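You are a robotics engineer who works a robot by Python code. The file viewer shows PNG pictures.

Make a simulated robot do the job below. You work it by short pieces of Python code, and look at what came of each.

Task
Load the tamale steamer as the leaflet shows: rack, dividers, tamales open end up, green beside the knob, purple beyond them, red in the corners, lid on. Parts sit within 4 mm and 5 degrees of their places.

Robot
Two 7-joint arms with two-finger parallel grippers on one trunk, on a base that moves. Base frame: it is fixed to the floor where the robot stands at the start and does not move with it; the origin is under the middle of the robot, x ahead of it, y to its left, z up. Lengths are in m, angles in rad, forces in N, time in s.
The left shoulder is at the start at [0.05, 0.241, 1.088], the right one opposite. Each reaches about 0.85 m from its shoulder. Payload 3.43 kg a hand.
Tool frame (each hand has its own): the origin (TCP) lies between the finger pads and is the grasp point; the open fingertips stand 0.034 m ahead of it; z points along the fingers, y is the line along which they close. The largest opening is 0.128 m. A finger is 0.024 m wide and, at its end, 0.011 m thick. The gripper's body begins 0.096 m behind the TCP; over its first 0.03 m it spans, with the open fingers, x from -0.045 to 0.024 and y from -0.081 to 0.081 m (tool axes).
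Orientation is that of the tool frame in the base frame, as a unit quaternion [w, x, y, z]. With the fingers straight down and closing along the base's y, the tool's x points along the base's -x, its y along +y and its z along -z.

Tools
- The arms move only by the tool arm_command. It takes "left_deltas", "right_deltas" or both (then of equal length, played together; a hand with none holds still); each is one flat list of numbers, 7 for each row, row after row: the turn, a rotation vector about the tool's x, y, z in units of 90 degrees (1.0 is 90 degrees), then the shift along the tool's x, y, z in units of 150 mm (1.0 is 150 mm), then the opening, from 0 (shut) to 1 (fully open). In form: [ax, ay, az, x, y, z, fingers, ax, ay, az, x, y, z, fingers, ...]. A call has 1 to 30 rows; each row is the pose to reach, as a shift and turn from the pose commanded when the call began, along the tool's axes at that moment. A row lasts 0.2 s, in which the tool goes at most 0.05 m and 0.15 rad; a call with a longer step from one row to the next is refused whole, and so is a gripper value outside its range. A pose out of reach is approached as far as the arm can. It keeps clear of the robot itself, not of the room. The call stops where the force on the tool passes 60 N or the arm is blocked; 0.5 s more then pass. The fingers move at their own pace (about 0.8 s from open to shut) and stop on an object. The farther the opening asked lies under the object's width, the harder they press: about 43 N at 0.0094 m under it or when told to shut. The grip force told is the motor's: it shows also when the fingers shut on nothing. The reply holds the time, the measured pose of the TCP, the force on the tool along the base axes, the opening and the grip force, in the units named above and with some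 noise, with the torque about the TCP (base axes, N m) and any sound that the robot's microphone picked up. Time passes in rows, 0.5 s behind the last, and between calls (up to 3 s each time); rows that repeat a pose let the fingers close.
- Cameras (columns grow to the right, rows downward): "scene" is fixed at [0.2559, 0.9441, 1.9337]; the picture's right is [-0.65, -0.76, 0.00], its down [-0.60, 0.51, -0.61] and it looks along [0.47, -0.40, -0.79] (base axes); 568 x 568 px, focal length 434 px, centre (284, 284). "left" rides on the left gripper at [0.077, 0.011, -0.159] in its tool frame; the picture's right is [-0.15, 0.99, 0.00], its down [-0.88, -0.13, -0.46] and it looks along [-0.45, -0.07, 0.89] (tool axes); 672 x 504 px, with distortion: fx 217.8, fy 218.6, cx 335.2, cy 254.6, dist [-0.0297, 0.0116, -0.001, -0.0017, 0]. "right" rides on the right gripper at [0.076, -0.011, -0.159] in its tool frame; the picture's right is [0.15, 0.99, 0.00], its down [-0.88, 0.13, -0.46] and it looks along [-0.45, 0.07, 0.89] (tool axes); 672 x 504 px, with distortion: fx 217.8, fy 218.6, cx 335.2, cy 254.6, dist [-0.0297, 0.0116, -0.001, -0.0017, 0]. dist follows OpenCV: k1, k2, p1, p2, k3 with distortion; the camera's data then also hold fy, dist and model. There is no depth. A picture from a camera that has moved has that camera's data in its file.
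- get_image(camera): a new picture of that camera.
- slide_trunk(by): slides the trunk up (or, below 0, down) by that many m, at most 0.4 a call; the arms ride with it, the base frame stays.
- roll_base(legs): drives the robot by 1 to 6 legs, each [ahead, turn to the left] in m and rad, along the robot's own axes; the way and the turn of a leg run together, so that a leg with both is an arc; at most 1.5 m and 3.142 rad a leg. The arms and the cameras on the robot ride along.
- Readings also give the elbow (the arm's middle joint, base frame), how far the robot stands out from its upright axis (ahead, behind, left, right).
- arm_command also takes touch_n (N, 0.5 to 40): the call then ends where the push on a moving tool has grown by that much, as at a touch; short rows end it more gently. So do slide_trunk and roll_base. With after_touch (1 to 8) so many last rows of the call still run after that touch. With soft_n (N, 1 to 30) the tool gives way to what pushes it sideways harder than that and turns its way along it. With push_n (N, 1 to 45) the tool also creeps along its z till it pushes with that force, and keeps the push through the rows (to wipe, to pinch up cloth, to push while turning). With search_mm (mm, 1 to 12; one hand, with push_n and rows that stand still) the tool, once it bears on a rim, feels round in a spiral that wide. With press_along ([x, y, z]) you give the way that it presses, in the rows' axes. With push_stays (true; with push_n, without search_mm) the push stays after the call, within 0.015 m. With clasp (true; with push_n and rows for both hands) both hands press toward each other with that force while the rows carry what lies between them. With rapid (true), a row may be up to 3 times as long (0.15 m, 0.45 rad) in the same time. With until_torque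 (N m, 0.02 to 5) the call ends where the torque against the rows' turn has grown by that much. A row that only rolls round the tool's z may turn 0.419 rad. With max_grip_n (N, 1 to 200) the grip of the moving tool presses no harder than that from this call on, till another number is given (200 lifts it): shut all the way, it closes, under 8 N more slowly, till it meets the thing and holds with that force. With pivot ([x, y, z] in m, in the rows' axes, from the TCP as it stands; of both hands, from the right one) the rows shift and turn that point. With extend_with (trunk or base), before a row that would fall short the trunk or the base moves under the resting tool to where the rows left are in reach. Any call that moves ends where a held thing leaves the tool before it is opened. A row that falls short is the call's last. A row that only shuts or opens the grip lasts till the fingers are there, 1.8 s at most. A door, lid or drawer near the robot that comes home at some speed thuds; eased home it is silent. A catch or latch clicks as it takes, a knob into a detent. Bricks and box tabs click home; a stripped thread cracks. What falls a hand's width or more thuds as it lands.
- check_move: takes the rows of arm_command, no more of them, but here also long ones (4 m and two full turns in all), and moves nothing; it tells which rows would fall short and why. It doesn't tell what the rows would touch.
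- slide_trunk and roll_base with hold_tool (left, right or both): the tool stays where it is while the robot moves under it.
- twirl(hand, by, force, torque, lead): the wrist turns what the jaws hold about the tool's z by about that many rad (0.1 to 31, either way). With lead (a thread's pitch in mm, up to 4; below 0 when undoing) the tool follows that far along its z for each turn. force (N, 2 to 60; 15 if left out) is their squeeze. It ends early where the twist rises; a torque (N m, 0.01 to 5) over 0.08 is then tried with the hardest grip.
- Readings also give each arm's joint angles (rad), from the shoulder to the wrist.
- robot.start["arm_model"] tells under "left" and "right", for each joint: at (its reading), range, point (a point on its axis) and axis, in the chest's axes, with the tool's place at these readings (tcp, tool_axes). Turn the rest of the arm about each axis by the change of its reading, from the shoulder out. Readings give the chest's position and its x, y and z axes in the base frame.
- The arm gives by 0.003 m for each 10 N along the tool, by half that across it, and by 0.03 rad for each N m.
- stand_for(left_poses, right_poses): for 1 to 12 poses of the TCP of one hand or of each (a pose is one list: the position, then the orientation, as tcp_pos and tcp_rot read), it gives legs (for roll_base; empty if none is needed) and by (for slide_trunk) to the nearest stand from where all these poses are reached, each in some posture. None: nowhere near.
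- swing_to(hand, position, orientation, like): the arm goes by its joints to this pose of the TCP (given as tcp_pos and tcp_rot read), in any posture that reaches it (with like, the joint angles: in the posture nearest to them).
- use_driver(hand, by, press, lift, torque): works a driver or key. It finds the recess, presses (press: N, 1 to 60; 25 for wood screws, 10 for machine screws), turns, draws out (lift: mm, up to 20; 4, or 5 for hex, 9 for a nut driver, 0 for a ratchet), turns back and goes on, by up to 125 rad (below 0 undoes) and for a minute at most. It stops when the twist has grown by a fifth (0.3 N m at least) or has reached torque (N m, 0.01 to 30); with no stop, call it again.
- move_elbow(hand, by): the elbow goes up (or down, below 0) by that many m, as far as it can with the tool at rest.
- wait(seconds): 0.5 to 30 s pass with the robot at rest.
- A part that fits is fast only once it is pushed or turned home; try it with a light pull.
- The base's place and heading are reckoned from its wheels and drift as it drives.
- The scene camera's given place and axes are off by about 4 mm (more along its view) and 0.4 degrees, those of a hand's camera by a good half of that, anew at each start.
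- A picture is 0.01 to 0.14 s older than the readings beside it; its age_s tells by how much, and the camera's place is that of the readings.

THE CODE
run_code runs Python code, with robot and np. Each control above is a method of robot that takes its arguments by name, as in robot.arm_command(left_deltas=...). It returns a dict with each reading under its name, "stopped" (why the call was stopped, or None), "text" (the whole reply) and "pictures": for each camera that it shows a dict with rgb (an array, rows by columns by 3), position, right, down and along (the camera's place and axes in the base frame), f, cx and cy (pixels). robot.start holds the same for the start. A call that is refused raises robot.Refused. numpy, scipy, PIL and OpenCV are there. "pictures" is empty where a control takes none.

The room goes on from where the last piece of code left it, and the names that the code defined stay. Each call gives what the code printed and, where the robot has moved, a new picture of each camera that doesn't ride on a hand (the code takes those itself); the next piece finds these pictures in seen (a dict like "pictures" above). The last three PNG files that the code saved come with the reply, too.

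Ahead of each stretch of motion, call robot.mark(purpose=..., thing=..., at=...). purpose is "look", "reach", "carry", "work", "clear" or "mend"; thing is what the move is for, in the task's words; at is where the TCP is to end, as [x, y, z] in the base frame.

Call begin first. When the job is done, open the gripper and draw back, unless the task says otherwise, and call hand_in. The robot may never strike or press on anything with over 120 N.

Request:
begin()

```text
The code runs in /workdir/runs/start0.
time_s: 0.0
left_tcp_pos: [0.3124, 0.3103, 1.245]
left_tcp_rot: [0.0, -0.001, 1.0, 0.001]
left_force: [-0.5, 0.3, -0.7]
left_torque: [0.0, -0.01, 0.03]
left_grip_width: 0.1279
left_grasp_force: 0.0
left_joint angles: [-0.03, 2.471, 0.658, 1.48, -0.597, 2.011, -2.656]
left_elbow: [0.0712, 0.4255, 1.34]
right_tcp_pos: [0.4397, -0.0233, 1.2349]
right_tcp_rot: [0.0, 0.0, 1.0, 0.001]
right_force: [0.3, -0.1, -1.0]
right_torque: [0.02, -0.01, -0.01]
right_grip_width: 0.1281
right_grasp_force: 0.2
right_joint angles: [2.492, -0.07, -1.983, 0.688, -0.628, 2.011, -2.363]
right_elbow: [0.2415, -0.2034, 1.3278]
trunk travel left (down, up): [-0.259, 0.142]
robot x, y, heading: [0.0012, -0.0, -0.001]
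stands out: [0.487, 0.28, 0.497, 0.295]
chest position: [0.0002, -0.0005, 1.0873]
chest axes: [[1.0, 0.0, 0.0], [0.0, 1.0, 0.0], [0.0, 0.0, 1.0]]
at 0 s; pictures: scene
```

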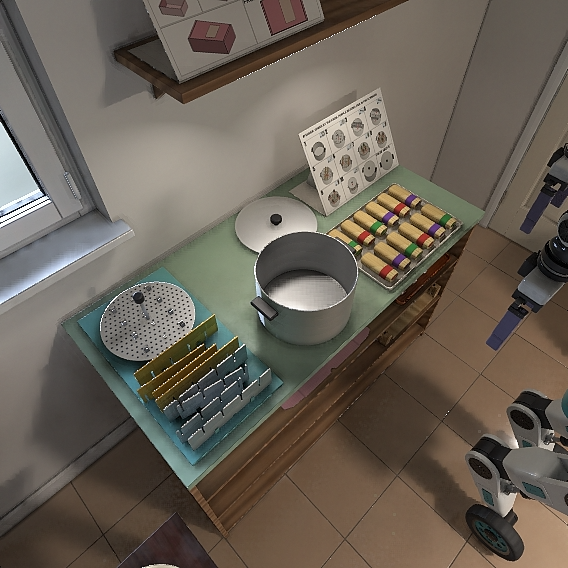

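```python
import cv2, json
from PIL import Image
print(robot.start.keys())
print(robot.start['text'])
print(json.dumps(robot.start['arm_model'],default=lambda o:np.array(o).tolist()))
S0=robot.start['pictures']['scene']
print({k:v for k,v in S0.items() if k!='rgb'})
def save(a,name,box=None,s=1):
    im=Image.fromarray(np.asarray(a).astype(np.uint8))
    if box: im=im.crop(box)
    if s!=1: im=im.resize((int(im.width*s),int(im.height*s)),Image.BICUBIC)
    im.save(name)
L=robot.get_image(camera='left'); print(L.keys())
L=L['pictures']['left']; R=robot.get_image(camera='right')['pictures']['right']
print({k:v for k,v in L.items() if k!='rgb'})
save(S0['rgb'],'s.png',(50,70,500,500),2.6)
save(L['rgb'],'l.png',None,1.8);save(R['rgb'],'r.png',None,1.8)
```

```text
dict_keys(['stopped', 'text', 'time_s', 'left_tcp_pos', 'left_tcp_rot', 'left_force', 'left_torque', 'left_grip_width', 'left_grasp_force', 'left_joint angles', 'left_elbow', 'right_tcp_pos', 'right_tcp_rot', 'right_force', 'right_torque', 'right_grip_width', 'right_grasp_force', 'right_joint angles', 'right_elbow', 'trunk travel left (down, up)', 'robot x, y, heading', 'stands out', 'chest position', 'chest axes', 'pictures', 'arm_model'])
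time_s: 0.0
left_tcp_pos: [0.3124, 0.3103, 1.245]
left_tcp_rot: [0.0, -0.001, 1.0, 0.001]
left_force: [-0.5, 0.3, -0.7]
left_torque: [0.0, -0.01, 0.03]
left_grip_width: 0.1279
left_grasp_force: 0.0
left_joint angles: [-0.03, 2.471, 0.658, 1.48, -0.597, 2.011, -2.656]
left_elbow: [0.0712, 0.4255, 1.34]
right_tcp_pos: [0.4397, -0.0233, 1.2349]
right_tcp_rot: [0.0, 0.0, 1.0, 0.001]
right_force: [0.3, -0.1, -1.0]
right_torque: [0.02, -0.01, -0.01]
right_grip_width: 0.1281
right_grasp_force: 0.2
right_joint angles: [2.492, -0.07, -1.983, 0.688, -0.628, 2.011, -2.363]
right_elbow: [0.2415, -0.2034, 1.3278]
trunk travel left (down, up): [-0.259, 0.142]
robot x, y, heading: [0.0012, -0.0, -0.001]
stands out: [0.487, 0.28, 0.497, 0.295]
chest position: [0.0002, -0.0005, 1.0873]
chest axes: [[1.0, 0.0, 0.0], [0.0, 1.0, 0.0], [0.0, 0.0, 1.0]]
{"left": {"at": [-0.02897, 2.47226, 0.65781, 1.47986, -0.59673, 2.00992, -2.65622], "range": [[-1.15192, 2.96706], [-0.40143, 2.56563], [-2.56563, 2.56563], [0.03491, 2.51327], [-2.86234, 2.86234], [-2.00713, 2.00713], [-3.00197, 3.00197]], "point": [[0.05, 0.1768, 0.0], [0.05, 0.2412, 0.0], [0.0521, 0.2989, 0.0729], [0.0731, 0.4239, 0.2501], [0.1489, 0.3967, 0.306], [0.3123, 0.3108, 0.3929], [0.3123, 0.3107, 0.3379]], "axis": [[0.0, -1.0, 0.0], [0.9996, 0.0, -0.029], [-0.0227, -0.6205, -0.7839], [0.5969, 0.6206, -0.5085], [-0.8007, 0.4212, -0.4259], [0.4656, 0.885, -0.0001], [-0.0007, 0.0005, 1.0]], "slides": [false, false, false, false, false, false, false], "tcp": [0.3125, 0.3107, 0.1569], "tool_axes": [[-1.0, -0.001, -0.0007], [-0.001, 1.0, -0.0005], [0.0007, -0.0005, -1.0]]}, "right": {"at": [2.49181, -0.07069, -1.98322, 0.68818, -0.62814, 2.00992, -2.36335], "range": [[-1.15192, 2.96706], [-0.40143, 2.56563], [-2.56563, 2.56563], [0.03491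, 2.51327], [-2.86234, 2.86234], [-2.00713, 2.00713], [-3.00197, 3.00197]], "point": [[0.05, -0.1767, 0.0], [0.05, -0.2411, 0.0], [0.1061, -0.2346, 0.0739], [0.2427, -0.201, 0.2403], [0.3078, -0.1533, 0.2959], [0.4392, -0.0237, 0.383], [0.4393, -0.0236, 0.328]], "axis": [[0.0, -1.0, 0.0], [0.7962, 0.0, -0.605], [0.6035, 0.0706, 0.7943], [-0.7466, 0.3998, 0.5317], [0.644, 0.6349, 0.4268], [-0.7022, 0.712, 0.0004], [0.001, 0.0015, -1.0]], "slides": [false, false, false, false, false, false, false], "tcp": [0.4394, -0.0234, 0.147], "tool_axes": [[-1.0, -0.0002, -0.001], [-0.0002, 1.0, 0.0015], [0.001, 0.0015, -1.0]]}}
{'position': array([0.2559, 0.9441, 1.9337]), 'right': array([-0.6499, -0.76  ,  0.    ]), 'down': array([-0.5996,  0.5128, -0.6144]), 'along': array([ 0.4669, -0.3993, -0.789 ]), 'f': 433.7, 'cx': 284.0, 'cy': 284.0, 'age_s': 0.053}
dict_keys(['stopped', 'text', 'taken', 'pictures'])
{'position': array([0.2347, 0.3228, 1.4034]), 'right': array([ 0.1445,  0.9895, -0.0011]), 'down': array([ 0.8803, -0.128 ,  0.4567]), 'along': array([ 0.4517, -0.0669, -0.8897]), 'f': 217.8, 'cx': 335.2, 'cy': 254.6, 'fy': 218.6, 'dist': array([-0.0297,  0.0116, -0.001 , -0.0017,  0.    ]), 'model': 'radial', 'age_s': 0.047}
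at 0 s; pictures: s.png, l.png, r.png
```

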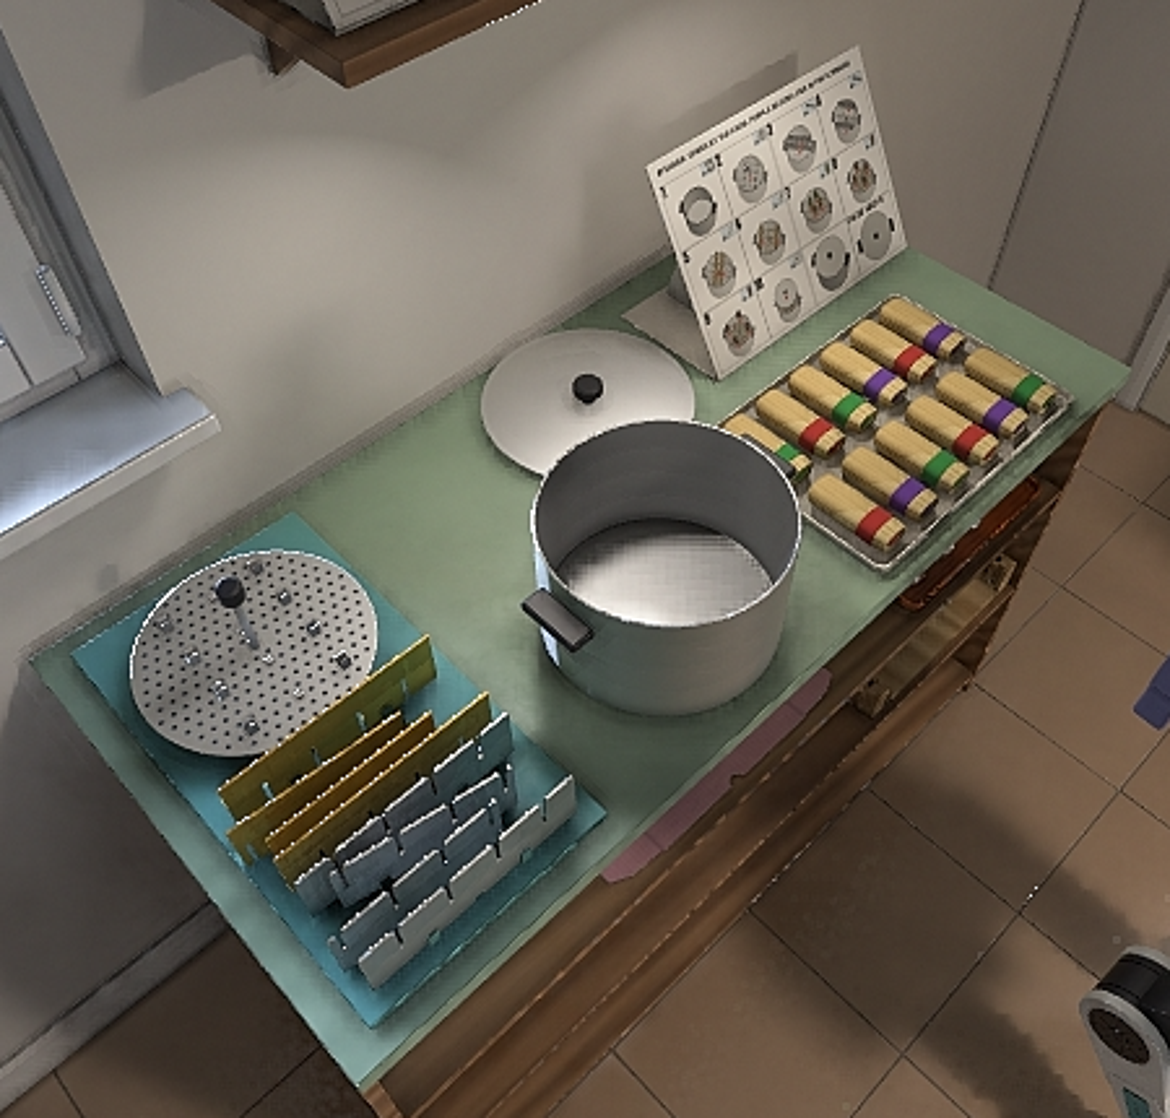

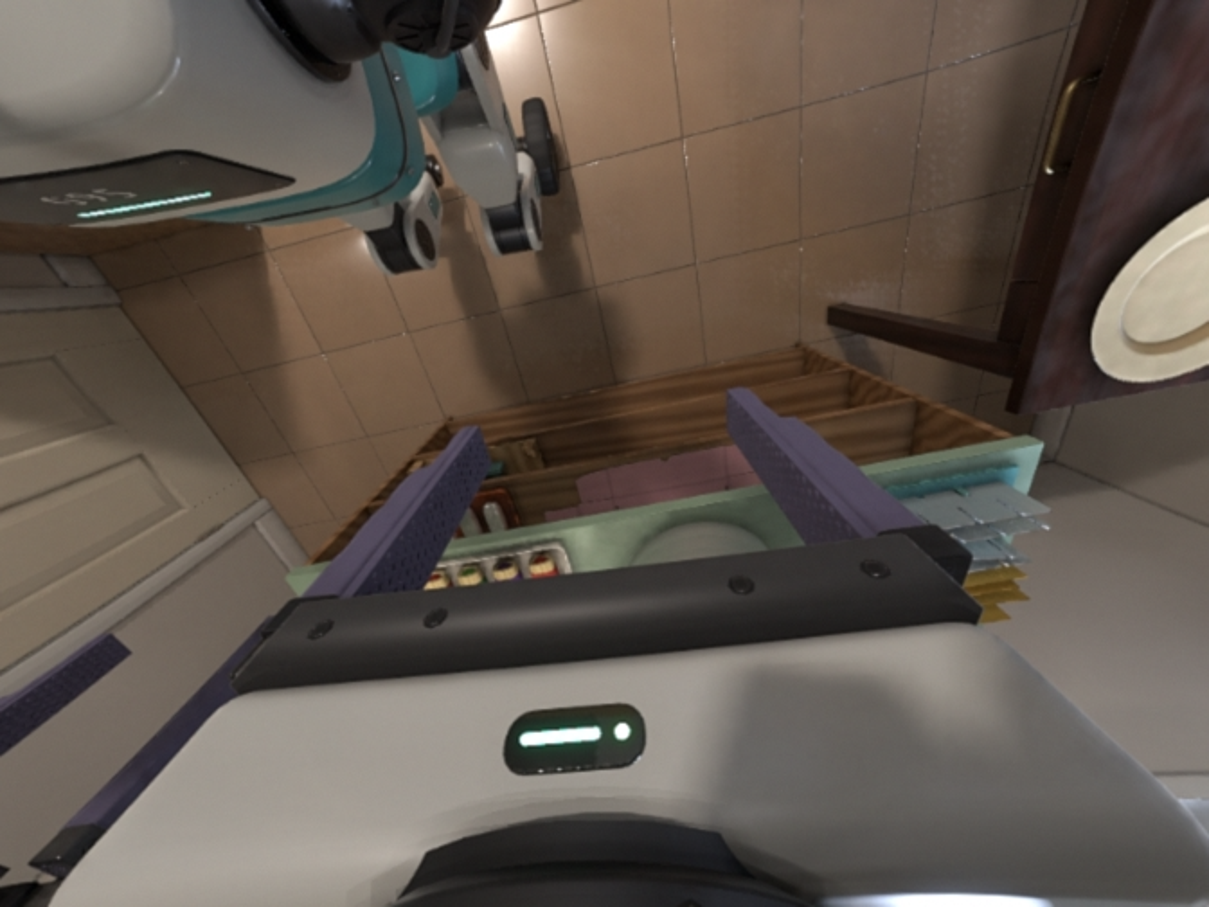

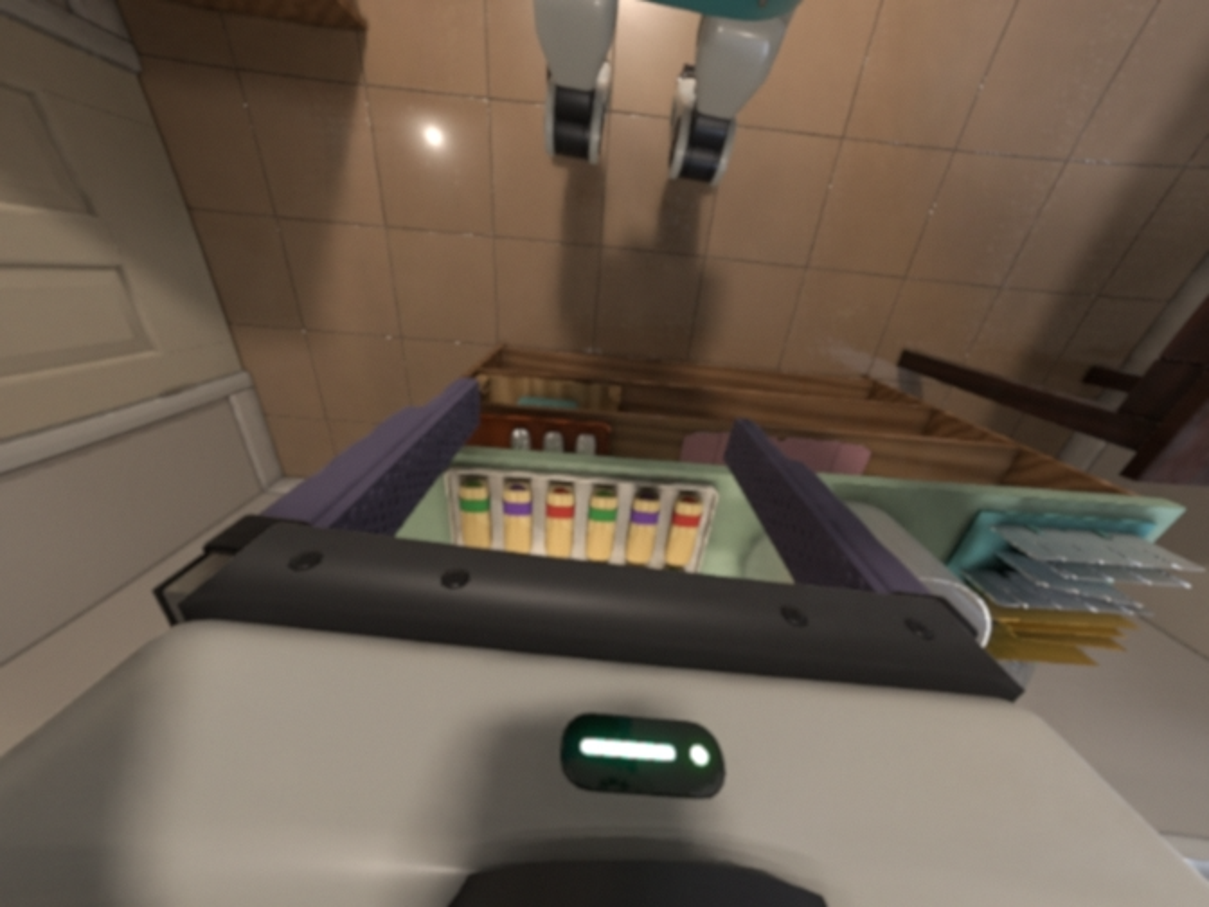

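```python
from scipy.spatial.transform import Rotation as Rot, Slerp
from scipy.optimize import least_squares
def grab(cam,n=1):
    ps=[robot.get_image(camera=cam)['pictures'][cam] for i in range(n)]
    p=dict(ps[-1]); p['rgb']=np.mean([q['rgb'].astype(float) for q in ps],0)
    for k in ['position','right','down','along']: p[k]=np.mean([q[k] for q in ps],0)
    return p
def camK(p): return np.array([[p['f'],0,p['cx']],[0,p.get('fy',p['f']),p['cy']],[0,0,1.]])
def camR(p):
    M=np.array([p['right'],p['down'],p['along']]).T
    u,s,v=np.linalg.svd(M); return u@v
def ray(p,uv):
    uv=np.array(uv,float).reshape(-1,1,2)
    d=p.get('dist',None)
    n=cv2.undistortPointsIter(uv,camK(p),None if d is None else np.array(d,float),None,None,(cv2.TERM_CRITERIA_COUNT,30,0)).reshape(-1,2)
    r=np.c_[n,np.ones(len(n))]@camR(p).T
    return r/np.linalg.norm(r,axis=1)[:,None]
def onz(p,uv,z):
    r=ray(p,uv); t=(z-p['position'][2])/r[:,2]
    return np.squeeze(p['position']+r*t[:,None])
def proj(p,P):
    P=np.array(P,float).reshape(-1,3); c=(P-p['position'])@camR(p)
    x=c[:,0]/c[:,2];y=c[:,1]/c[:,2]
    d=p.get('dist',None)
    if d is not None:
        r2=x*x+y*y; k=1+d[0]*r2+d[1]*r2*r2+d[4]*r2**3
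        x,y=x*k+2*d[2]*x*y+d[3]*(r2+2*x*x), y*k+d[2]*(r2+2*y*y)+2*d[3]*x*y
    return np.squeeze(np.c_[p['f']*x+p['cx'],p.get('fy',p['f'])*y+p['cy']])
def tri(obs):
    A=np.zeros((3,3));b=np.zeros(3)
    for p,uv in obs:
        r=ray(p,uv)[0];M=np.eye(3)-np.outer(r,r);A+=M;b+=M@p['position']
    X=np.linalg.solve(A,b)
    return X,[np.round(proj(p,X)-uv,1) for p,uv in obs]
np.set_printoptions(precision=4,suppress=True,linewidth=160)
S0=grab('scene',12)
save(S0['rgb'],'a.png',(285,80,410,220),8)
save(S0['rgb'],'b.png',(70,260,290,470),5.5)
save(S0['rgb'],'c.png',(225,175,475,355),5)
```

```text
at 0 s; pictures: a.png, b.png, c.png
```

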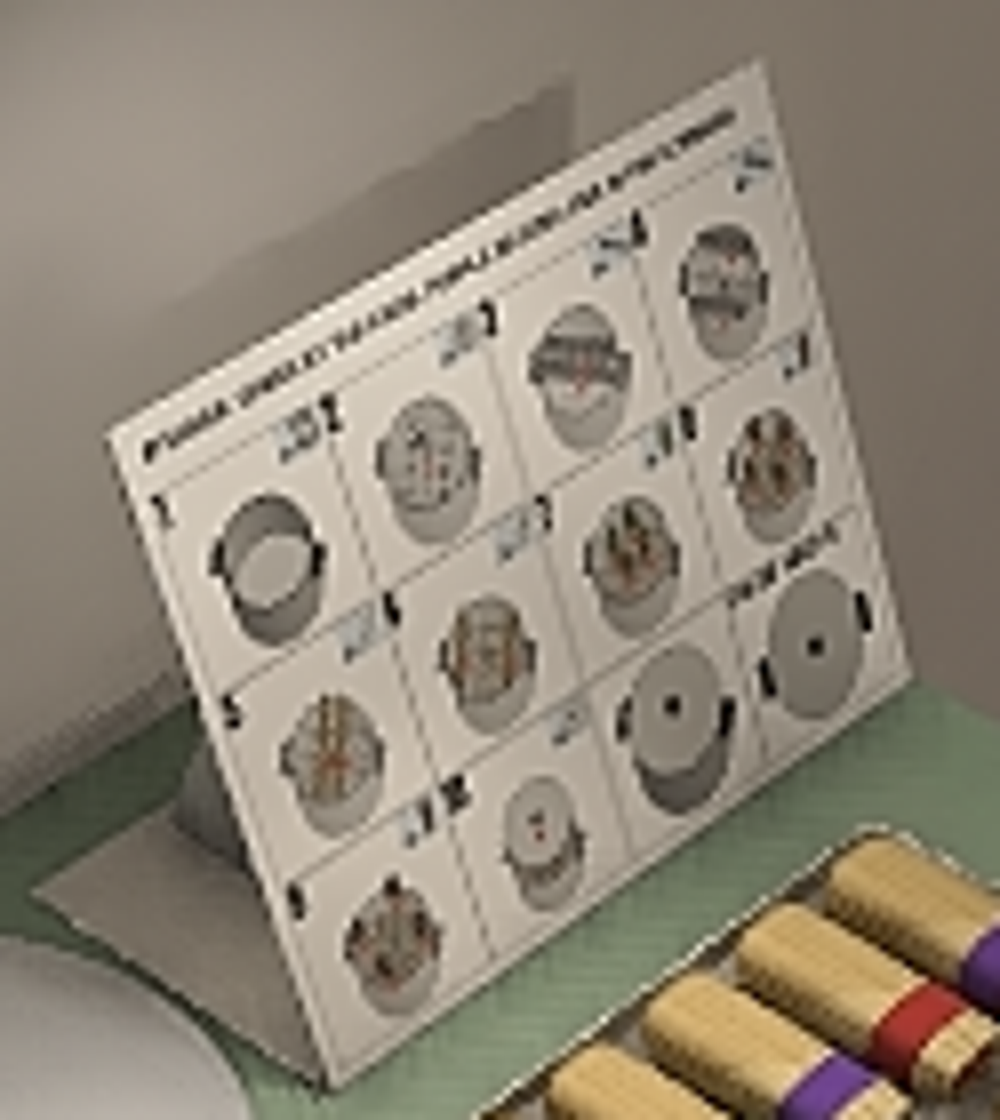

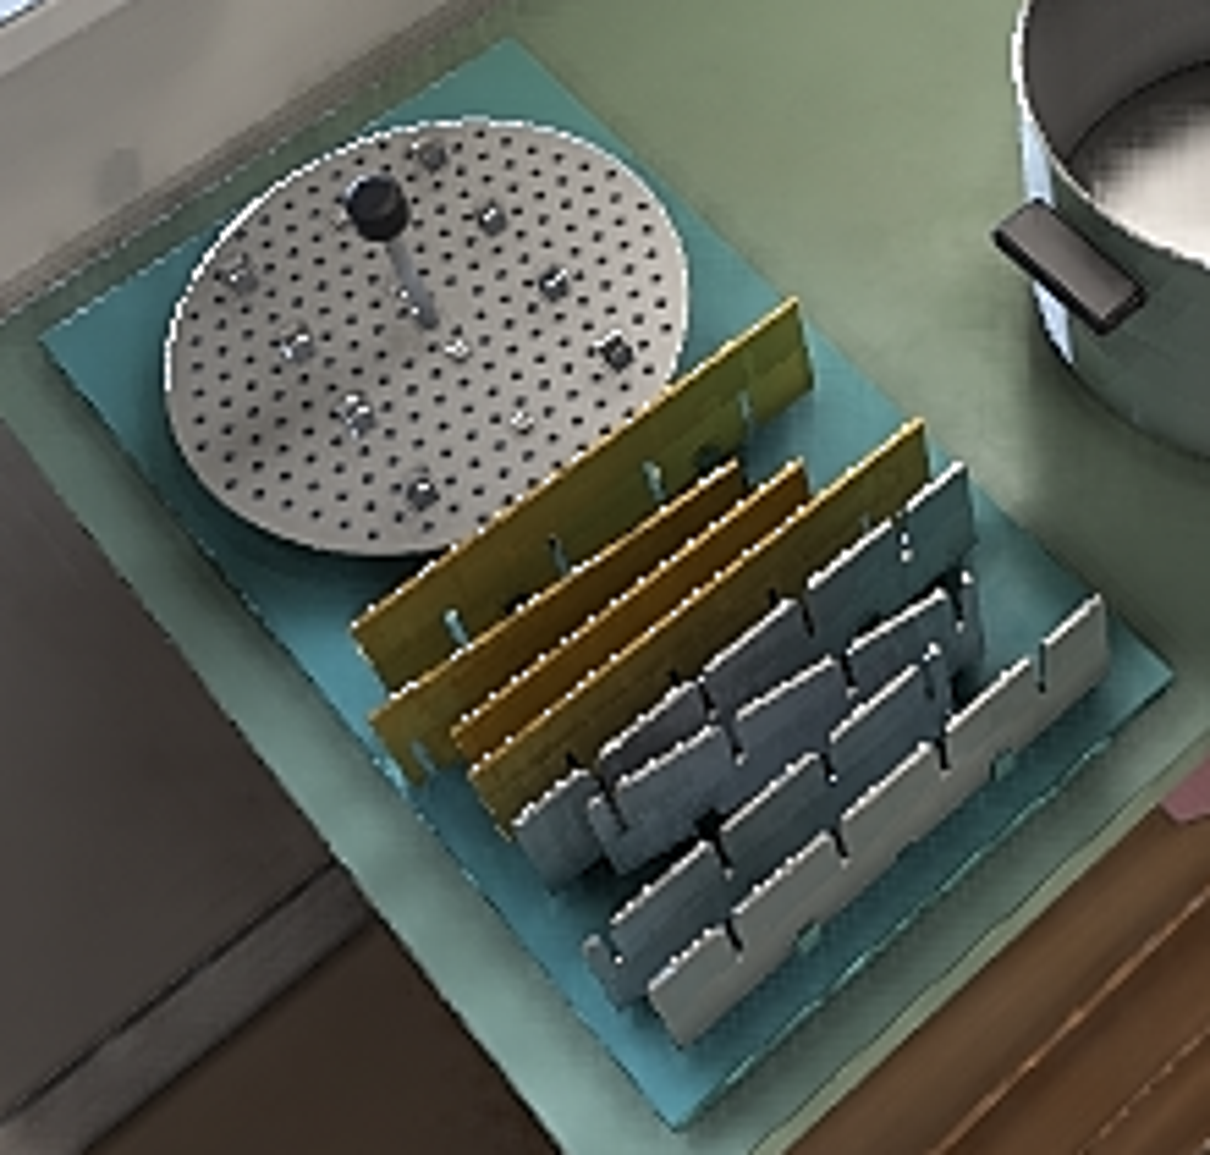

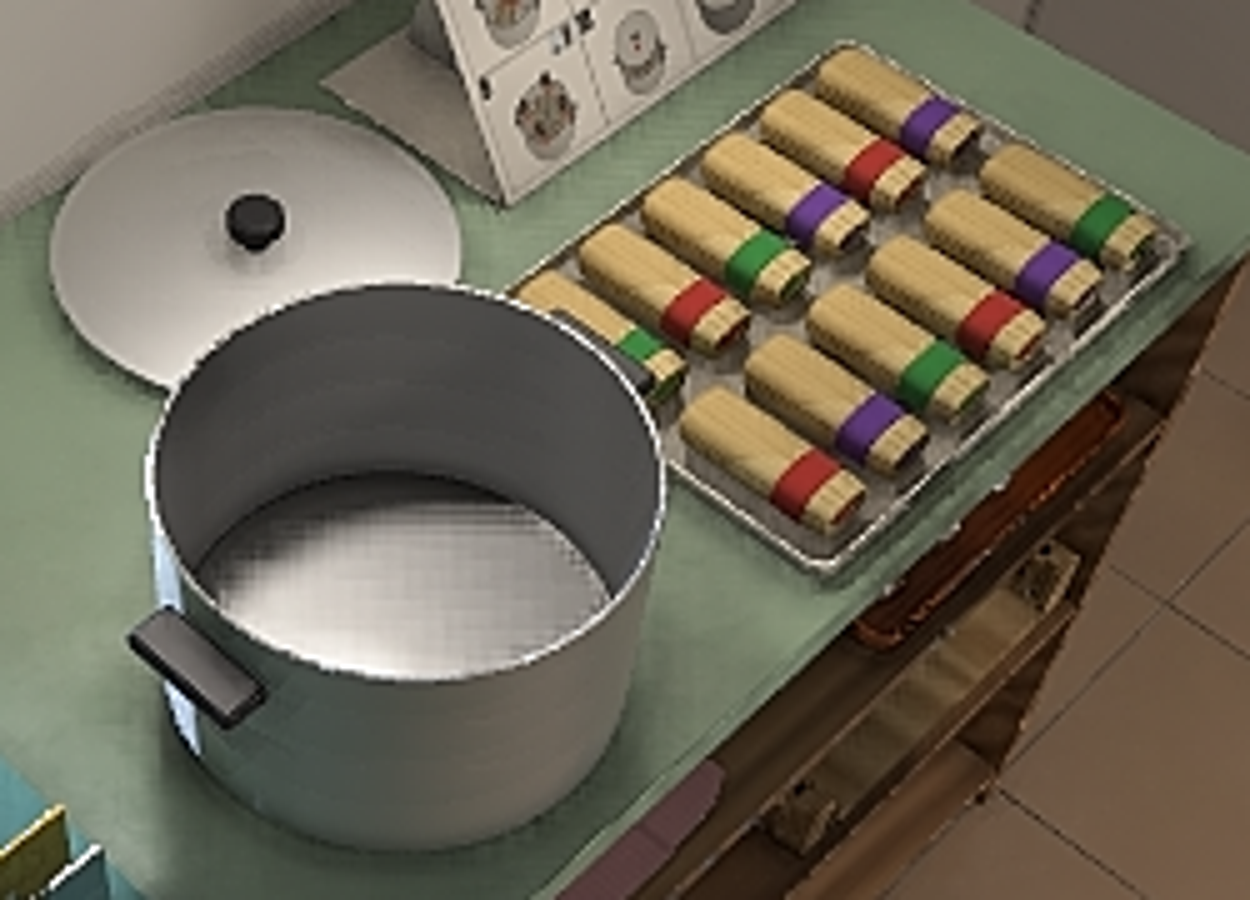

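```python
L0=grab('left',6);R0=grab('right',6)
def sp(x,y): return (x/2.6+50-.5,y/2.6+70-.5)
X,e=tri([(S0,sp(358,1085)),(L0,(1043/1.8-.5,441/1.8-.5)),(R0,(1185/1.8-.5,508/1.8-.5))]);print(X,e)
X2,e=tri([(S0,sp(1128,370)),(L0,(288/1.8-.5,573/1.8-.5))]);print(X2,e)
zt=X[2]
for n,q in dict(fl=(358,1085),fr=(1128,370),bl=(28,655),leafL=(718,378),leafR=(907,250),matFL=(373,1027),matFR=(606,815),matBL=(72,655),matBR=(295,513),trayFL=(886,572),trayFR=(1075,405),trayBR=(893,293)).items():
    print(n,onz(S0,sp(*q),zt))
```

```text
[0.579  0.9549 0.8697] [array([0.8, 1.9]), array([0.4, 2. ]), array([-0.9, -0.5])]
[ 0.6783 -0.3653  0.845 ] [array([-1.4,  1.9]), array([-2.7,  1.5])]
fl [0.5837 0.9541 0.8697]
fr [ 0.6711 -0.348   0.8697]
bl [1.2042 0.9908 0.8697]
leafL [1.0258 0.0911 0.8697]
leafR [ 1.0422 -0.3224  0.8697]
matFL [0.6162 0.9173 0.8697]
matFR [0.6363 0.6237 0.8697]
matBL [1.1722 0.9534 0.8697]
matBR [1.1911 0.6553 0.8697]
trayFL [0.6566 0.1709 0.8697]
trayFR [ 0.6779 -0.2353  0.8697]
trayBR [ 0.9892 -0.2285  0.8697]
at 0 s; pictures: none, as the robot has not moved
```

```python
def cp(x,y): return (x/5+225-.5,y/5+175-.5)
def bp(x,y): return (x/5.5+70-.5,y/5.5+260-.5)
def circ(P):
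    A=np.c_[2*P[:,0],2*P[:,1],np.ones(len(P))];b=(P[:,:2]**2).sum(1);s=np.linalg.lstsq(A,b,rcond=None)[0]
    r=np.sqrt(s[2]+s[0]**2+s[1]**2);return s[:2],r,np.std(np.linalg.norm(P[:,:2]-s[:2],axis=1))
rim=[cp(*q) for q in [(150,470),(185,380),(280,307),(400,284),(520,303),(620,372),(662,480),(630,580),(540,655),(420,681),(300,660),(200,590)]]
bot=[cp(*q) for q in [(170,725),(225,795),(320,843),(400,851),(500,830),(580,780),(622,715)]]
for z in [.85,.86]:
    print('bot',z,circ(onz(S0,bot,z)))
for z in [1.0,1.02,1.04,1.06]: print('rim',z,circ(onz(S0,rim,z)))
rk=[bp(*q) for q in [(165,370),(200,262),(310,165),(480,120),(620,165),(688,280),(370,555),(230,500)]]
for z in [.87,.89]: print('rack',z,circ(onz(S0,rk,z)))
ld=[cp(*q) for q in [(50,255),(100,165),(180,120),(270,108),(380,135),(460,240),(100,350)]]
print('lid',circ(onz(S0,ld,.865)))
for z in [.85,.86]:
  for n,q in dict(fl=(358,1085),fr=(1128,370),bl=(28,655),leafL=(718,378),leafR=(907,250),matFL=(373,1027),matFR=(606,815),matBL=(72,655),matBR=(295,513),trayFL=(886,572),trayFR=(1075,405),trayBR=(893,293)).items():
    print(n,onz(S0,sp(*q),z))
```

```text
bot 0.85 (array([0.8046, 0.4002]), np.float64(0.14661505780125908), np.float64(0.0007851650832887705))
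bot 0.86 (array([0.7995, 0.4052]), np.float64(0.14526214594556897), np.float64(0.0007779198578270337))
rim 1.0 (array([0.8121, 0.3873]), np.float64(0.1442324829256294), np.float64(0.0012990973112026042))
rim 1.02 (array([0.8002, 0.3992]), np.float64(0.14114300058813858), np.float64(0.0012712704436605203))
rim 1.04 (array([0.7882, 0.4111]), np.float64(0.1380535182506516), np.float64(0.0012434435761184382))
rim 1.06 (array([0.7763, 0.423 ]), np.float64(0.13496403591316483), np.float64(0.001215616708576365))
rack 0.87 (array([1.049 , 0.7914]), np.float64(0.13659841746408477), np.float64(0.0012350031354683405))
rack 0.89 (array([1.0341, 0.7943]), np.float64(0.13403005387540792), np.float64(0.0012117822435727056))
lid (array([1.1107, 0.2503]), np.float64(0.14393612528909108), np.float64(0.0013459966234227795))
fl [0.5898 0.9543 0.85  ]
fr [ 0.6788 -0.372   0.85  ]
bl [1.2218 0.9917 0.85  ]
leafL [1.0401 0.0753 0.85  ]
leafR [ 1.0568 -0.3459  0.85  ]
matFL [0.6229 0.9168 0.85  ]
matFR [0.6434 0.6178 0.85  ]
matBL [1.1891 0.9535 0.85  ]
matBR [1.2084 0.65   0.85  ]
trayFL [0.664  0.1566 0.85  ]
trayFR [ 0.6857 -0.2571  0.85  ]
trayBR [ 1.0028 -0.2503  0.85  ]
fl [0.5867 0.9542 0.86  ]
fr [ 0.6749 -0.3598  0.86  ]
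bl [1.2129 0.9913 0.86  ]
leafL [1.0328 0.0834 0.86  ]
leafR [ 1.0494 -0.334   0.86  ]
matFL [0.6195 0.917  0.86  ]
matFR [0.6398 0.6208 0.86  ]
matBL [1.1805 0.9535 0.86  ]
matBR [1.1996 0.6527 0.86  ]
trayFL [0.6603 0.1638 0.86  ]
trayFR [ 0.6818 -0.2461  0.86  ]
trayBR [ 0.9959 -0.2392  0.86  ]
at 0 s; pictures: none, as the robot has not moved
```

```python
save(S0['rgb'],'a.png',(440,370,568,568),5)
save(L0['rgb'],'b.png',(130,0,350,170),5)
save(R0['rgb'],'c.png',(270,0,470,130),5)
```

```text
at 0 s; pictures: a.png, b.png, c.png
```

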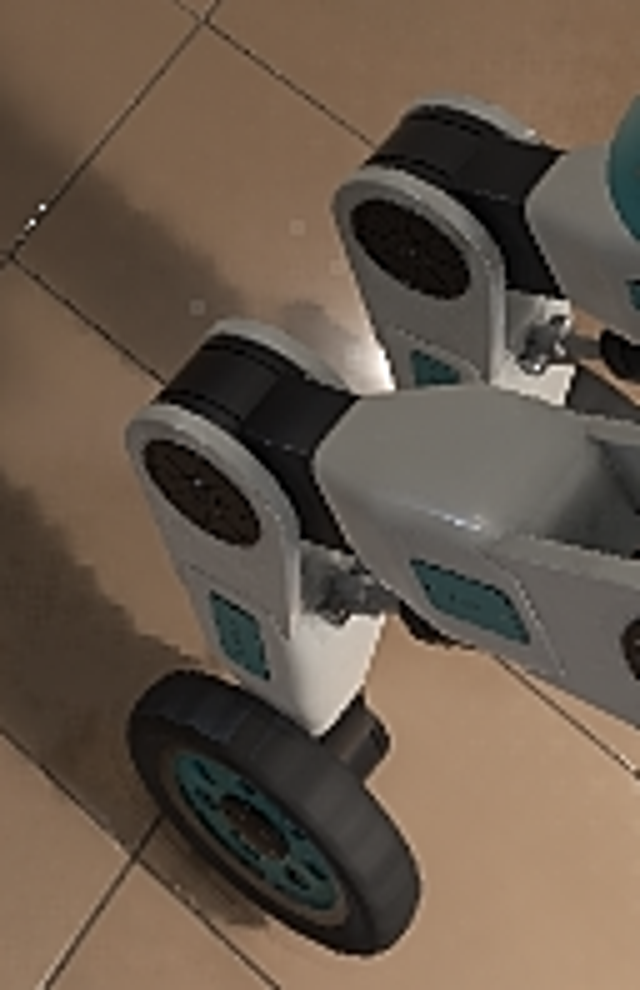

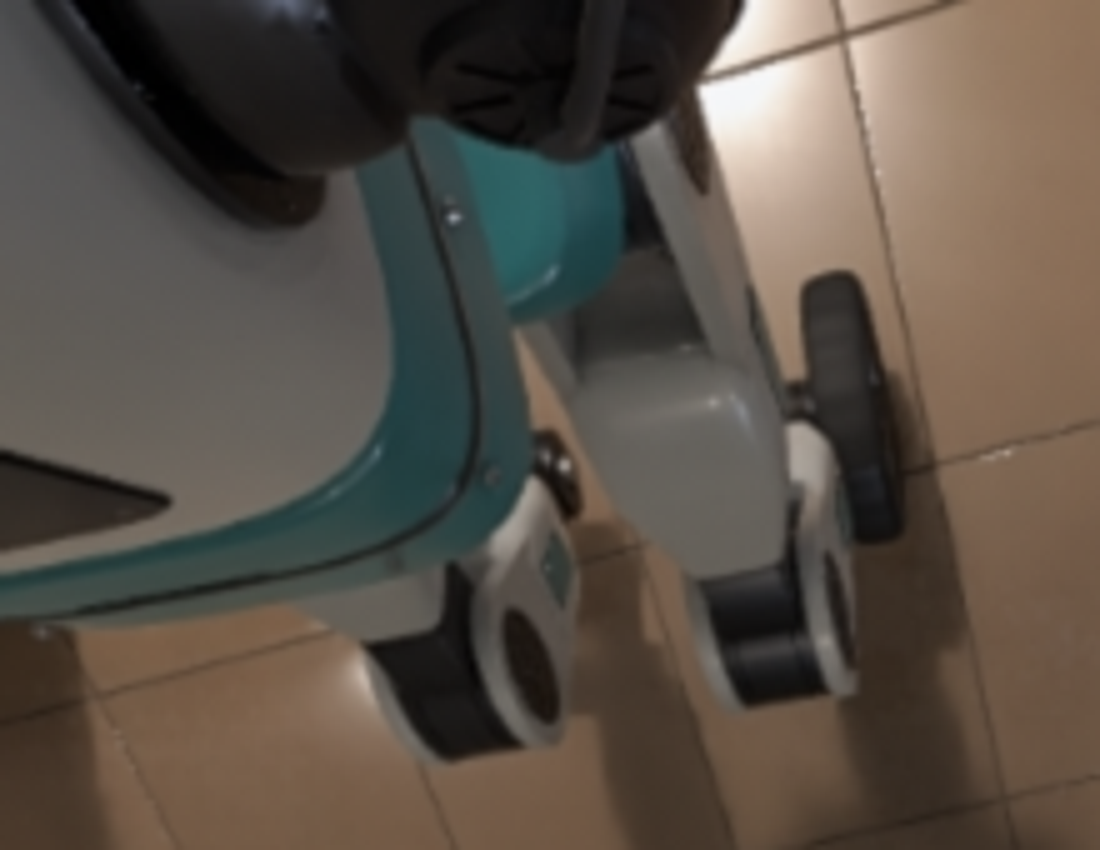

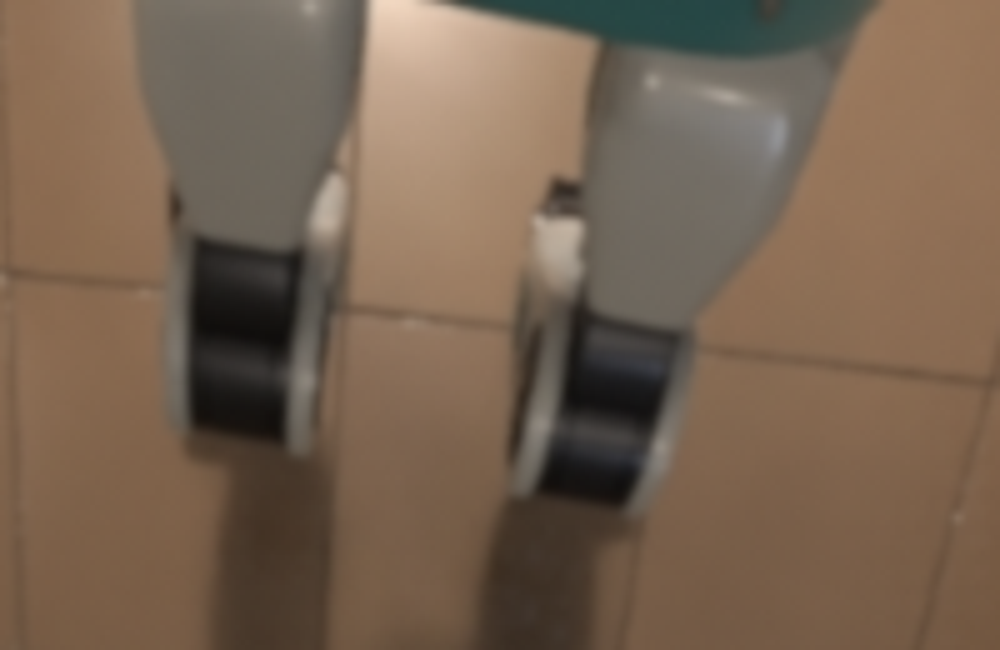

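```python
print(tri([(S0,(480.1,467.9)),(L0,(297.1,120.5))]))
print(tri([(S0,(440+412/5-.5,370+248/5-.5)),(L0,(130+530/5-.5,667/5-.5))]))
print('wheel',onz(S0,(440+250/5,370+825/5),.12))
# knee front in right cam
print(onz(R0,(270+580/5,505/5),.42),onz(R0,(270+580/5,505/5),.35))
# side table
for z in [.7,.75,.8]: print(tri([(S0,(176,512)),(L0,(1008/1.8,410/1.8))]))
# shelf
print([onz(S0,(183,97),z) for z in (1.35,1.4,1.45)],[onz(S0,(114,50),z) for z in (1.35,1.4,1.45)])
AM=robot.start['arm_model']
def fk(h,q,full=False):
    m=AM[h];R=np.eye(3);t=np.zeros(3);pts=[];ax=[]
    for i in range(7):
        p=np.array(m['point'][i]);a=np.array(m['axis'][i]);a=a/np.linalg.norm(a)
        pts.append(R@p+t);ax.append(R@a)
        Ri=Rot.from_rotvec(a*(q[i]-m['at'][i])).as_matrix()
        t=R@(p-Ri@p)+t;R=R@Ri
    P=R@np.array(m['tcp'])+t;Rt=R@np.array(m['tool_axes']).T
    return (P,Rt,np.array(pts),np.array(ax)) if full else (P,Rt)
def q2R(q): return Rot.from_quat([q[1],q[2],q[3],q[0]]).as_matrix()
def R2q(R):
    q=Rot.from_matrix(R).as_quat();return [q[3],q[0],q[1],q[2]]
def Rz(a): return Rot.from_rotvec([0,0,a]).as_matrix()
def Ry(a): return Rot.from_rotvec([0,a,0]).as_matrix()
def Rx(a): return Rot.from_rotvec([a,0,0]).as_matrix()
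DOWN=np.diag([-1.,1,-1])
def ik(h,P,R,q0,w=0.003):
    rg=np.array(AM[h]['range']);mid=rg.mean(1);hs=(rg[:,1]-rg[:,0])/2
    def f(q):
        p,r=fk(h,q);return np.r_[(p-P),0.3*Rot.from_matrix(r@R.T).as_rotvec(),w*((q-mid)/hs)**3,0.0005*(q-q0)]
    s=least_squares(f,np.clip(q0,rg[:,0]+1e-3,rg[:,1]-1e-3),bounds=(rg[:,0],rg[:,1]))
    return s.x,np.linalg.norm(s.fun[:6]),np.min(np.minimum(s.x-rg[:,0],rg[:,1]-s.x))
for h in ['left','right']:
    print(fk(h,np.zeros(7),True))
```

```text
(array([0.1376, 0.1877, 0.4235]), [array([0.4, 0.3]), array([0.1, 0.4])])
(array([ 0.1407, -0.0589,  0.4355]), [array([-0.4, -0.3]), array([-0.2, -0.4])])
wheel [-0.0433  0.2096  0.12  ]
[0.1955 0.1343 0.42  ] [0.1834 0.1465 0.35  ]
(array([0.5829, 1.0088, 0.7505]), [array([1. , 2.7]), array([-0.6,  2. ])])
(array([0.5829, 1.0088, 0.7505]), [array([1. , 2.7]), array([-0.6,  2. ])])
(array([0.5829, 1.0088, 0.7505]), [array([1. , 2.7]), array([-0.6,  2. ])])
[array([1.2325, 0.4502, 1.35  ]), array([1.1488, 0.4925, 1.4   ]), array([1.0652, 0.5348, 1.45  ])] [array([1.5894, 0.4617, 1.35  ]), array([1.4752, 0.503 , 1.4   ]), array([1.361 , 0.5444, 1.45  ])]
(array([ 0.0501,  0.2414, -0.8459]), array([[-1.,  0.,  0.],
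       [ 0.,  1.,  0.],
       [-0.,  0., -1.]]), array([[ 0.05  ,  0.1768,  0.    ],
       [ 0.05  ,  0.2412,  0.    ],
       [ 0.05  ,  0.2412, -0.093 ],
       [ 0.07  ,  0.2412, -0.3099],
       [ 0.05  ,  0.2413, -0.4059],
       [ 0.05  ,  0.2412, -0.6099],
       [ 0.05  ,  0.2413, -0.6649]]), array([[ 0.    , -1.    ,  0.    ],
       [ 1.    ,  0.    , -0.    ],
       [ 0.0001,  0.    ,  1.    ],
       [ 0.    , -1.    ,  0.    ],
       [-0.    , -0.    ,  1.    ],
       [ 0.    , -1.    , -0.    ],
       [-0.    , -0.    ,  1.    ]]))
(array([ 0.05  , -0.2412, -0.846 ]), array([[-1.    ,  0.0001,  0.    ],
       [ 0.0001,  1.    ,  0.    ],
       [-0.    ,  0.    , -1.    ]]), array([[ 0.05  , -0.1767,  0.    ],
       [ 0.05  , -0.2411,  0.    ],
       [ 0.05  , -0.2412, -0.093 ],
       [ 0.0701, -0.2411, -0.31  ],
       [ 0.0501, -0.2411, -0.4059],
       [ 0.0501, -0.2412, -0.61  ],
       [ 0.05  , -0.2412, -0.665 ]]), array([[ 0.    , -1.    ,  0.    ],
       [-1.    ,  0.    , -0.    ],
       [ 0.    , -0.    , -1.    ],
       [-0.    , -1.    ,  0.0001],
       [-0.    , -0.    , -1.    ],
       [-0.    , -1.    ,  0.    ],
       [ 0.    ,  0.    , -1.    ]]))
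at 0 s; pictures: none, as the robot has not moved
```

```python
PSI=0.066
def T(yaw,tilt=0,tdir=0):
    """fingers down, turned by yaw about z; then the fingers are tipped by tilt toward heading tdir (counter frame)"""
    return Rz(PSI)@Rz(tdir)@Ry(-tilt)@Rz(-tdir)@Rz(yaw)@DOWN
rng=np.random.default_rng(0)
def best(h,P,R,base,zc,n=6):
    B=Rz(base[2]);p=B.T@(np.array(P)-[base[0],base[1],zc]);r=B.T@R
    out=[]
    sg=1 if h=='left' else -1
    seeds=[np.array(AM[h]['at'])]+[np.array([1.0,1.0,a*sg,1.2,b,c,d]) for a,b,c,d in [(1,0,1,0),(1,0,-1,0),(0,1.5,1,0),(0,-1.5,1,0),(-1,0,1,1.5),(-1,0,-1,-1.5)]]
    for s in seeds:
        q,e,m=ik(h,p,r,s)
        out.append((e>0.002,-m,e,q))
    out.sort(key=lambda a:(a[0],a[1] if not a[0] else a[2]));b=out[0]
    return b
d=np.radians
tests=[('left','rack',(1.035,.793,.98),T(d(180),d(20),d(15))),('left','rackup',(1.0,.76,1.15),T(d(180),d(20),d(15))),('left','rackpot',(.8,.4,.98),T(d(180),d(20),d(15))),('left','rackpotup',(.8,.4,1.15),T(d(180),d(20),d(15))),
('left','div near',(.66,.77,.92),T(d(90))),('left','div far',(.88,.78,.92),T(d(90))),('left','div up',(.66,.77,1.1),T(d(90))),('left','div pot up',(.89,.4,1.1),T(d(90))),('left','div pot',(.89,.4,.95),T(d(90))),('left','ydiv pot up',(.8,.31,1.1),T(d(180))),('left','ydiv pot',(.8,.31,.95),T(d(180))),
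('right','tam FL',(.70,.12,.88),T(d(180),d(55))),('right','tam FR',(.72,-.2,.88),T(d(180),d(55))),('right','tam BL',(.87,.13,.88),T(d(180),d(55))),('right','tam BR',(.89,-.19,.88),T(d(180),d(55))),
('right','pl far',(.91,.4,.98),T(0,d(35),0)),('right','pl far up',(.91,.4,1.12),T(0,d(35),0)),('right','pl left',(.8,.51,.98),T(d(90),d(35),d(90))),('right','pl left up',(.8,.51,1.12),T(d(90),d(35),d(90))),('right','pl right',(.8,.29,.98),T(d(-90),d(35),d(-90))),('right','pl near',(.69,.4,.98),T(d(180),d(35),d(180))),('right','pl near side',(.69,.4,.98),T(d(90),d(35),d(90)))]
for base,zc in [((.335,.37,-.2),1.2),((.36,.42,.066),1.2),((.25,.3,.066),1.2)]:
    print(base,zc)
    for h,n,P,R in tests:
        b=best(h,P,R,base,zc);print('  %-12s'%n,'FAIL' if b[0] else 'ok  ','m%.2f e%.3f'%(-b[1],b[2]),np.round(b[3],2))
```

```text
(0.335, 0.37, -0.2) 1.2
  rack         ok   m0.73 e0.000 [ 1.57  1.01 -1.56  1.01 -1.76  1.28  0.29]
  rackup       ok   m0.40 e0.000 [ 2.01  0.99 -1.71  1.12 -1.67  1.6   0.35]
  rackpot      ok   m0.53 e0.000 [ 1.86  0.48 -1.88  1.99 -1.72  1.46  1.77]
  rackpotup    ok   m0.41 e0.000 [ 2.26  0.46 -1.82  1.82 -1.3   1.59  1.54]
  div near     ok   m0.23 e0.000 [ 0.56  2.05 -1.01  2.28 -1.5   1.01 -0.96]
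  div far      ok   m0.50 e0.000 [ 1.32  1.29 -1.39  1.43 -1.63  1.5  -1.16]
  div up       ok   m0.33 e0.000 [ 0.77  2.2  -0.59  2.18 -1.06  1.54 -1.11]
  div pot up   ok   m0.37 e0.000 [ 1.97  0.41 -1.79  1.26 -1.21  1.63 -0.48]
  div pot      ok   m0.54 e0.000 [ 1.63  0.46 -1.71  1.36 -1.49  1.47 -0.41]
  ydiv pot up  ok   m0.46 e0.000 [ 2.04  0.25 -1.79  1.44 -1.11  1.54  1.4 ]
  ydiv pot     ok   m0.61 e0.000 [ 1.7   0.28 -1.79  1.54 -1.44  1.4   1.5 ]
  tam FL       ok   m0.09 e0.000 [ 0.64  1.1  -1.46  2.42 -0.21 -1.1  -1.72]
  tam FR       ok   m0.80 e0.000 [ 0.64  1.59 -1.28  1.72  0.08  0.09 -1.8 ]
  tam BL       ok   m0.61 e0.000 [ 1.07  0.77 -1.57  1.9   0.15 -0.92 -1.79]
  tam BR       ok   m1.20 e0.000 [ 0.7   1.01 -0.83  1.23 -1.62  0.47 -0.4 ]
  pl far       ok   m0.28 e0.000 [ 1.49 -0.12 -1.55  1.27  0.92 -1.32  1.2 ]
  pl far up    ok   m0.26 e0.000 [ 1.85 -0.14 -1.55  1.2   1.29 -1.37  1.12]
  pl left      ok   m0.27 e0.000 [ 1.51 -0.13 -1.58  1.13 -1.26  1.04  2.47]
  pl left up   ok   m0.25 e0.000 [ 1.87 -0.15 -1.62  1.06 -0.89  1.15  2.45]
  pl right     ok   m0.11 e0.000 [ 1.72 -0.29 -1.88  1.06  1.56 -1.87  2.59]
  pl near      ok   m0.11 e0.000 [ 1.62 -0.29 -1.77  0.9  -0.91  1.81  0.94]
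  pl near side ok   m0.62 e0.000 [ 1.28  0.33 -1.35  1.89  1.55 -1.19 -0.35]
(0.36, 0.42, 0.066) 1.2
  rack         ok   m0.75 e0.000 [ 1.6   0.52 -1.64  0.83 -1.71  1.26  0.34]
  rackup       ok   m0.49 e0.000 [ 1.96  0.52 -1.74  0.95 -1.54  1.52  0.41]
  rackpot      ok   m0.42 e0.000 [ 1.77  0.01 -1.75  1.67  1.42 -1.49 -1.47]
  rackpotup    ok   m0.41 e0.000 [ 2.2   0.01 -1.71  1.51 -1.28  1.55  1.45]
  div near     ok   m0.23 e0.000 [ 1.    1.41 -1.13  2.29 -1.72  1.53 -0.71]
  div far      ok   m0.58 e0.000 [ 1.58  0.82 -1.73  1.35 -1.53  1.43 -1.05]
  div up       ok   m0.33 e0.000 [-0.07  2.1   0.32  2.18 -1.    1.45 -0.89]
  div pot up   ok   m0.25 e0.000 [ 1.86 -0.15 -1.59  0.79  1.81 -1.73  2.53]
  div pot      ok   m0.31 e0.000 [ 1.56 -0.09 -1.6   0.94  1.58 -1.54  2.6 ]
  ydiv pot up  ok   m0.14 e0.000 [ 1.91 -0.27 -1.57  0.99  1.89 -1.68 -1.87]
  ydiv pot     ok   m0.17 e0.000 [ 1.57 -0.24 -1.61  1.12  1.58 -1.53 -1.79]
  tam FL       FAIL m0.00 e0.010 [ 0.4   1.61 -1.59  2.51 -0.71 -1.03 -1.16]
  tam FR       ok   m0.74 e0.000 [-0.36  0.47  1.13  1.63  1.32 -1.27  2.19]
  tam BL       ok   m0.34 e0.000 [ 0.8   1.32 -1.43  2.18 -0.03 -0.86 -1.59]
  tam BR       ok   m1.00 e0.000 [ 0.01  1.57 -0.65  1.32  0.12  0.25 -1.69]
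  pl far       ok   m0.70 e0.000 [ 1.75  0.38 -1.86  1.81 -2.09  1.26 -1.57]
  pl far up    ok   m0.66 e0.000 [ 2.04  0.39 -1.77  1.75 -1.75  1.35 -1.75]
  pl left      ok   m0.80 e0.000 [ 1.27  0.41 -1.28  1.72  1.52 -1.19 -0.35]
  pl left up   ok   m0.68 e0.000 [ 1.59  0.38 -1.23  1.65  1.79 -1.32 -0.28]
  pl right     ok   m0.34 e0.000 [ 1.97  0.17 -2.14  1.67 -1.34  1.67 -0.25]
  pl near      ok   m0.45 e0.000 [ 1.72  0.29 -1.85  1.57 -0.85  1.56  1.17]
  pl near side ok   m0.22 e0.000 [ 1.18  0.86 -1.25  2.3   1.51 -1.15 -0.21]
(0.25, 0.3, 0.066) 1.2
  rack         FAIL m0.10 e0.081 [ 1.54  0.19  1.46  0.13  1.72  1.06 -0.33]
  rackup       FAIL m0.10 e0.061 [ 1.82  0.15  1.47  0.13  1.62  1.34 -0.29]
  rackpot      ok   m0.64 e0.000 [ 1.75  0.29 -1.81  1.51 -1.74  1.37  1.25]
  rackpotup    ok   m0.48 e0.000 [ 2.1   0.24 -1.79  1.35 -1.39  1.52  1.06]
  div near     ok   m0.53 e0.000 [ 1.43  1.29 -1.53  1.66 -1.62  1.48 -1.19]
  div far      FAIL m0.10 e0.025 [ 1.49  0.24  1.44  0.14  1.73  1.46 -1.95]
  div up       ok   m0.42 e0.000 [-0.46  2.15  0.45  1.57  2.08 -1.49  1.81]
  div pot up   FAIL m0.04 e0.021 [ 1.79 -0.36  1.48  0.13  1.71  1.76 -1.34]
  div pot      FAIL m0.04 e0.009 [ 1.54 -0.37  1.4   0.14  1.74  1.54 -1.34]
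  ydiv pot up  ok   m0.29 e0.000 [ 1.89 -0.11 -1.71  0.75 -1.23  1.69  0.86]
  ydiv pot     ok   m0.35 e0.000 [ 1.54 -0.05 -1.57  0.9   1.55 -1.55 -2.19]
  tam FL       ok   m0.15 e0.000 [ 0.63  1.02 -1.37  2.36 -0.17 -1.32 -1.63]
  tam FR       ok   m0.64 e0.000 [ 0.21  1.77 -1.07  1.88 -1.04 -0.3  -0.45]
  tam BL       ok   m0.71 e0.000 [ 1.05  0.81 -1.5   1.81  0.16 -1.01 -1.71]
  tam BR       ok   m0.91 e0.000 [ 0.67  1.24 -0.98  1.36 -1.95  0.29  0.21]
  pl far       ok   m0.29 e0.000 [ 1.46 -0.11 -1.46  0.91  0.88 -1.29  1.08]
  pl far up    ok   m0.26 e0.000 [ 1.77 -0.14 -1.49  0.82  1.17 -1.39  0.98]
  pl left      ok   m0.26 e0.000 [ 1.53 -0.14 -1.59  0.73 -1.15  1.08  2.32]
  pl left up   ok   m0.21 e0.000 [ 1.8  -0.19 -1.6   0.6  -0.96  1.27  2.34]
  pl right     ok   m0.07 e0.000 [ 1.61 -0.33 -1.88  0.55 -1.69  1.9  -0.76]
  pl near      FAIL m0.00 e0.005 [ 1.53 -0.4  -1.59  0.26 -1.18  1.99  0.74]
  pl near side ok   m0.78 e0.000 [ 1.27  0.38 -1.28  1.69  1.51 -1.19 -0.34]
at 0 s; pictures: none, as the robot has not moved
```

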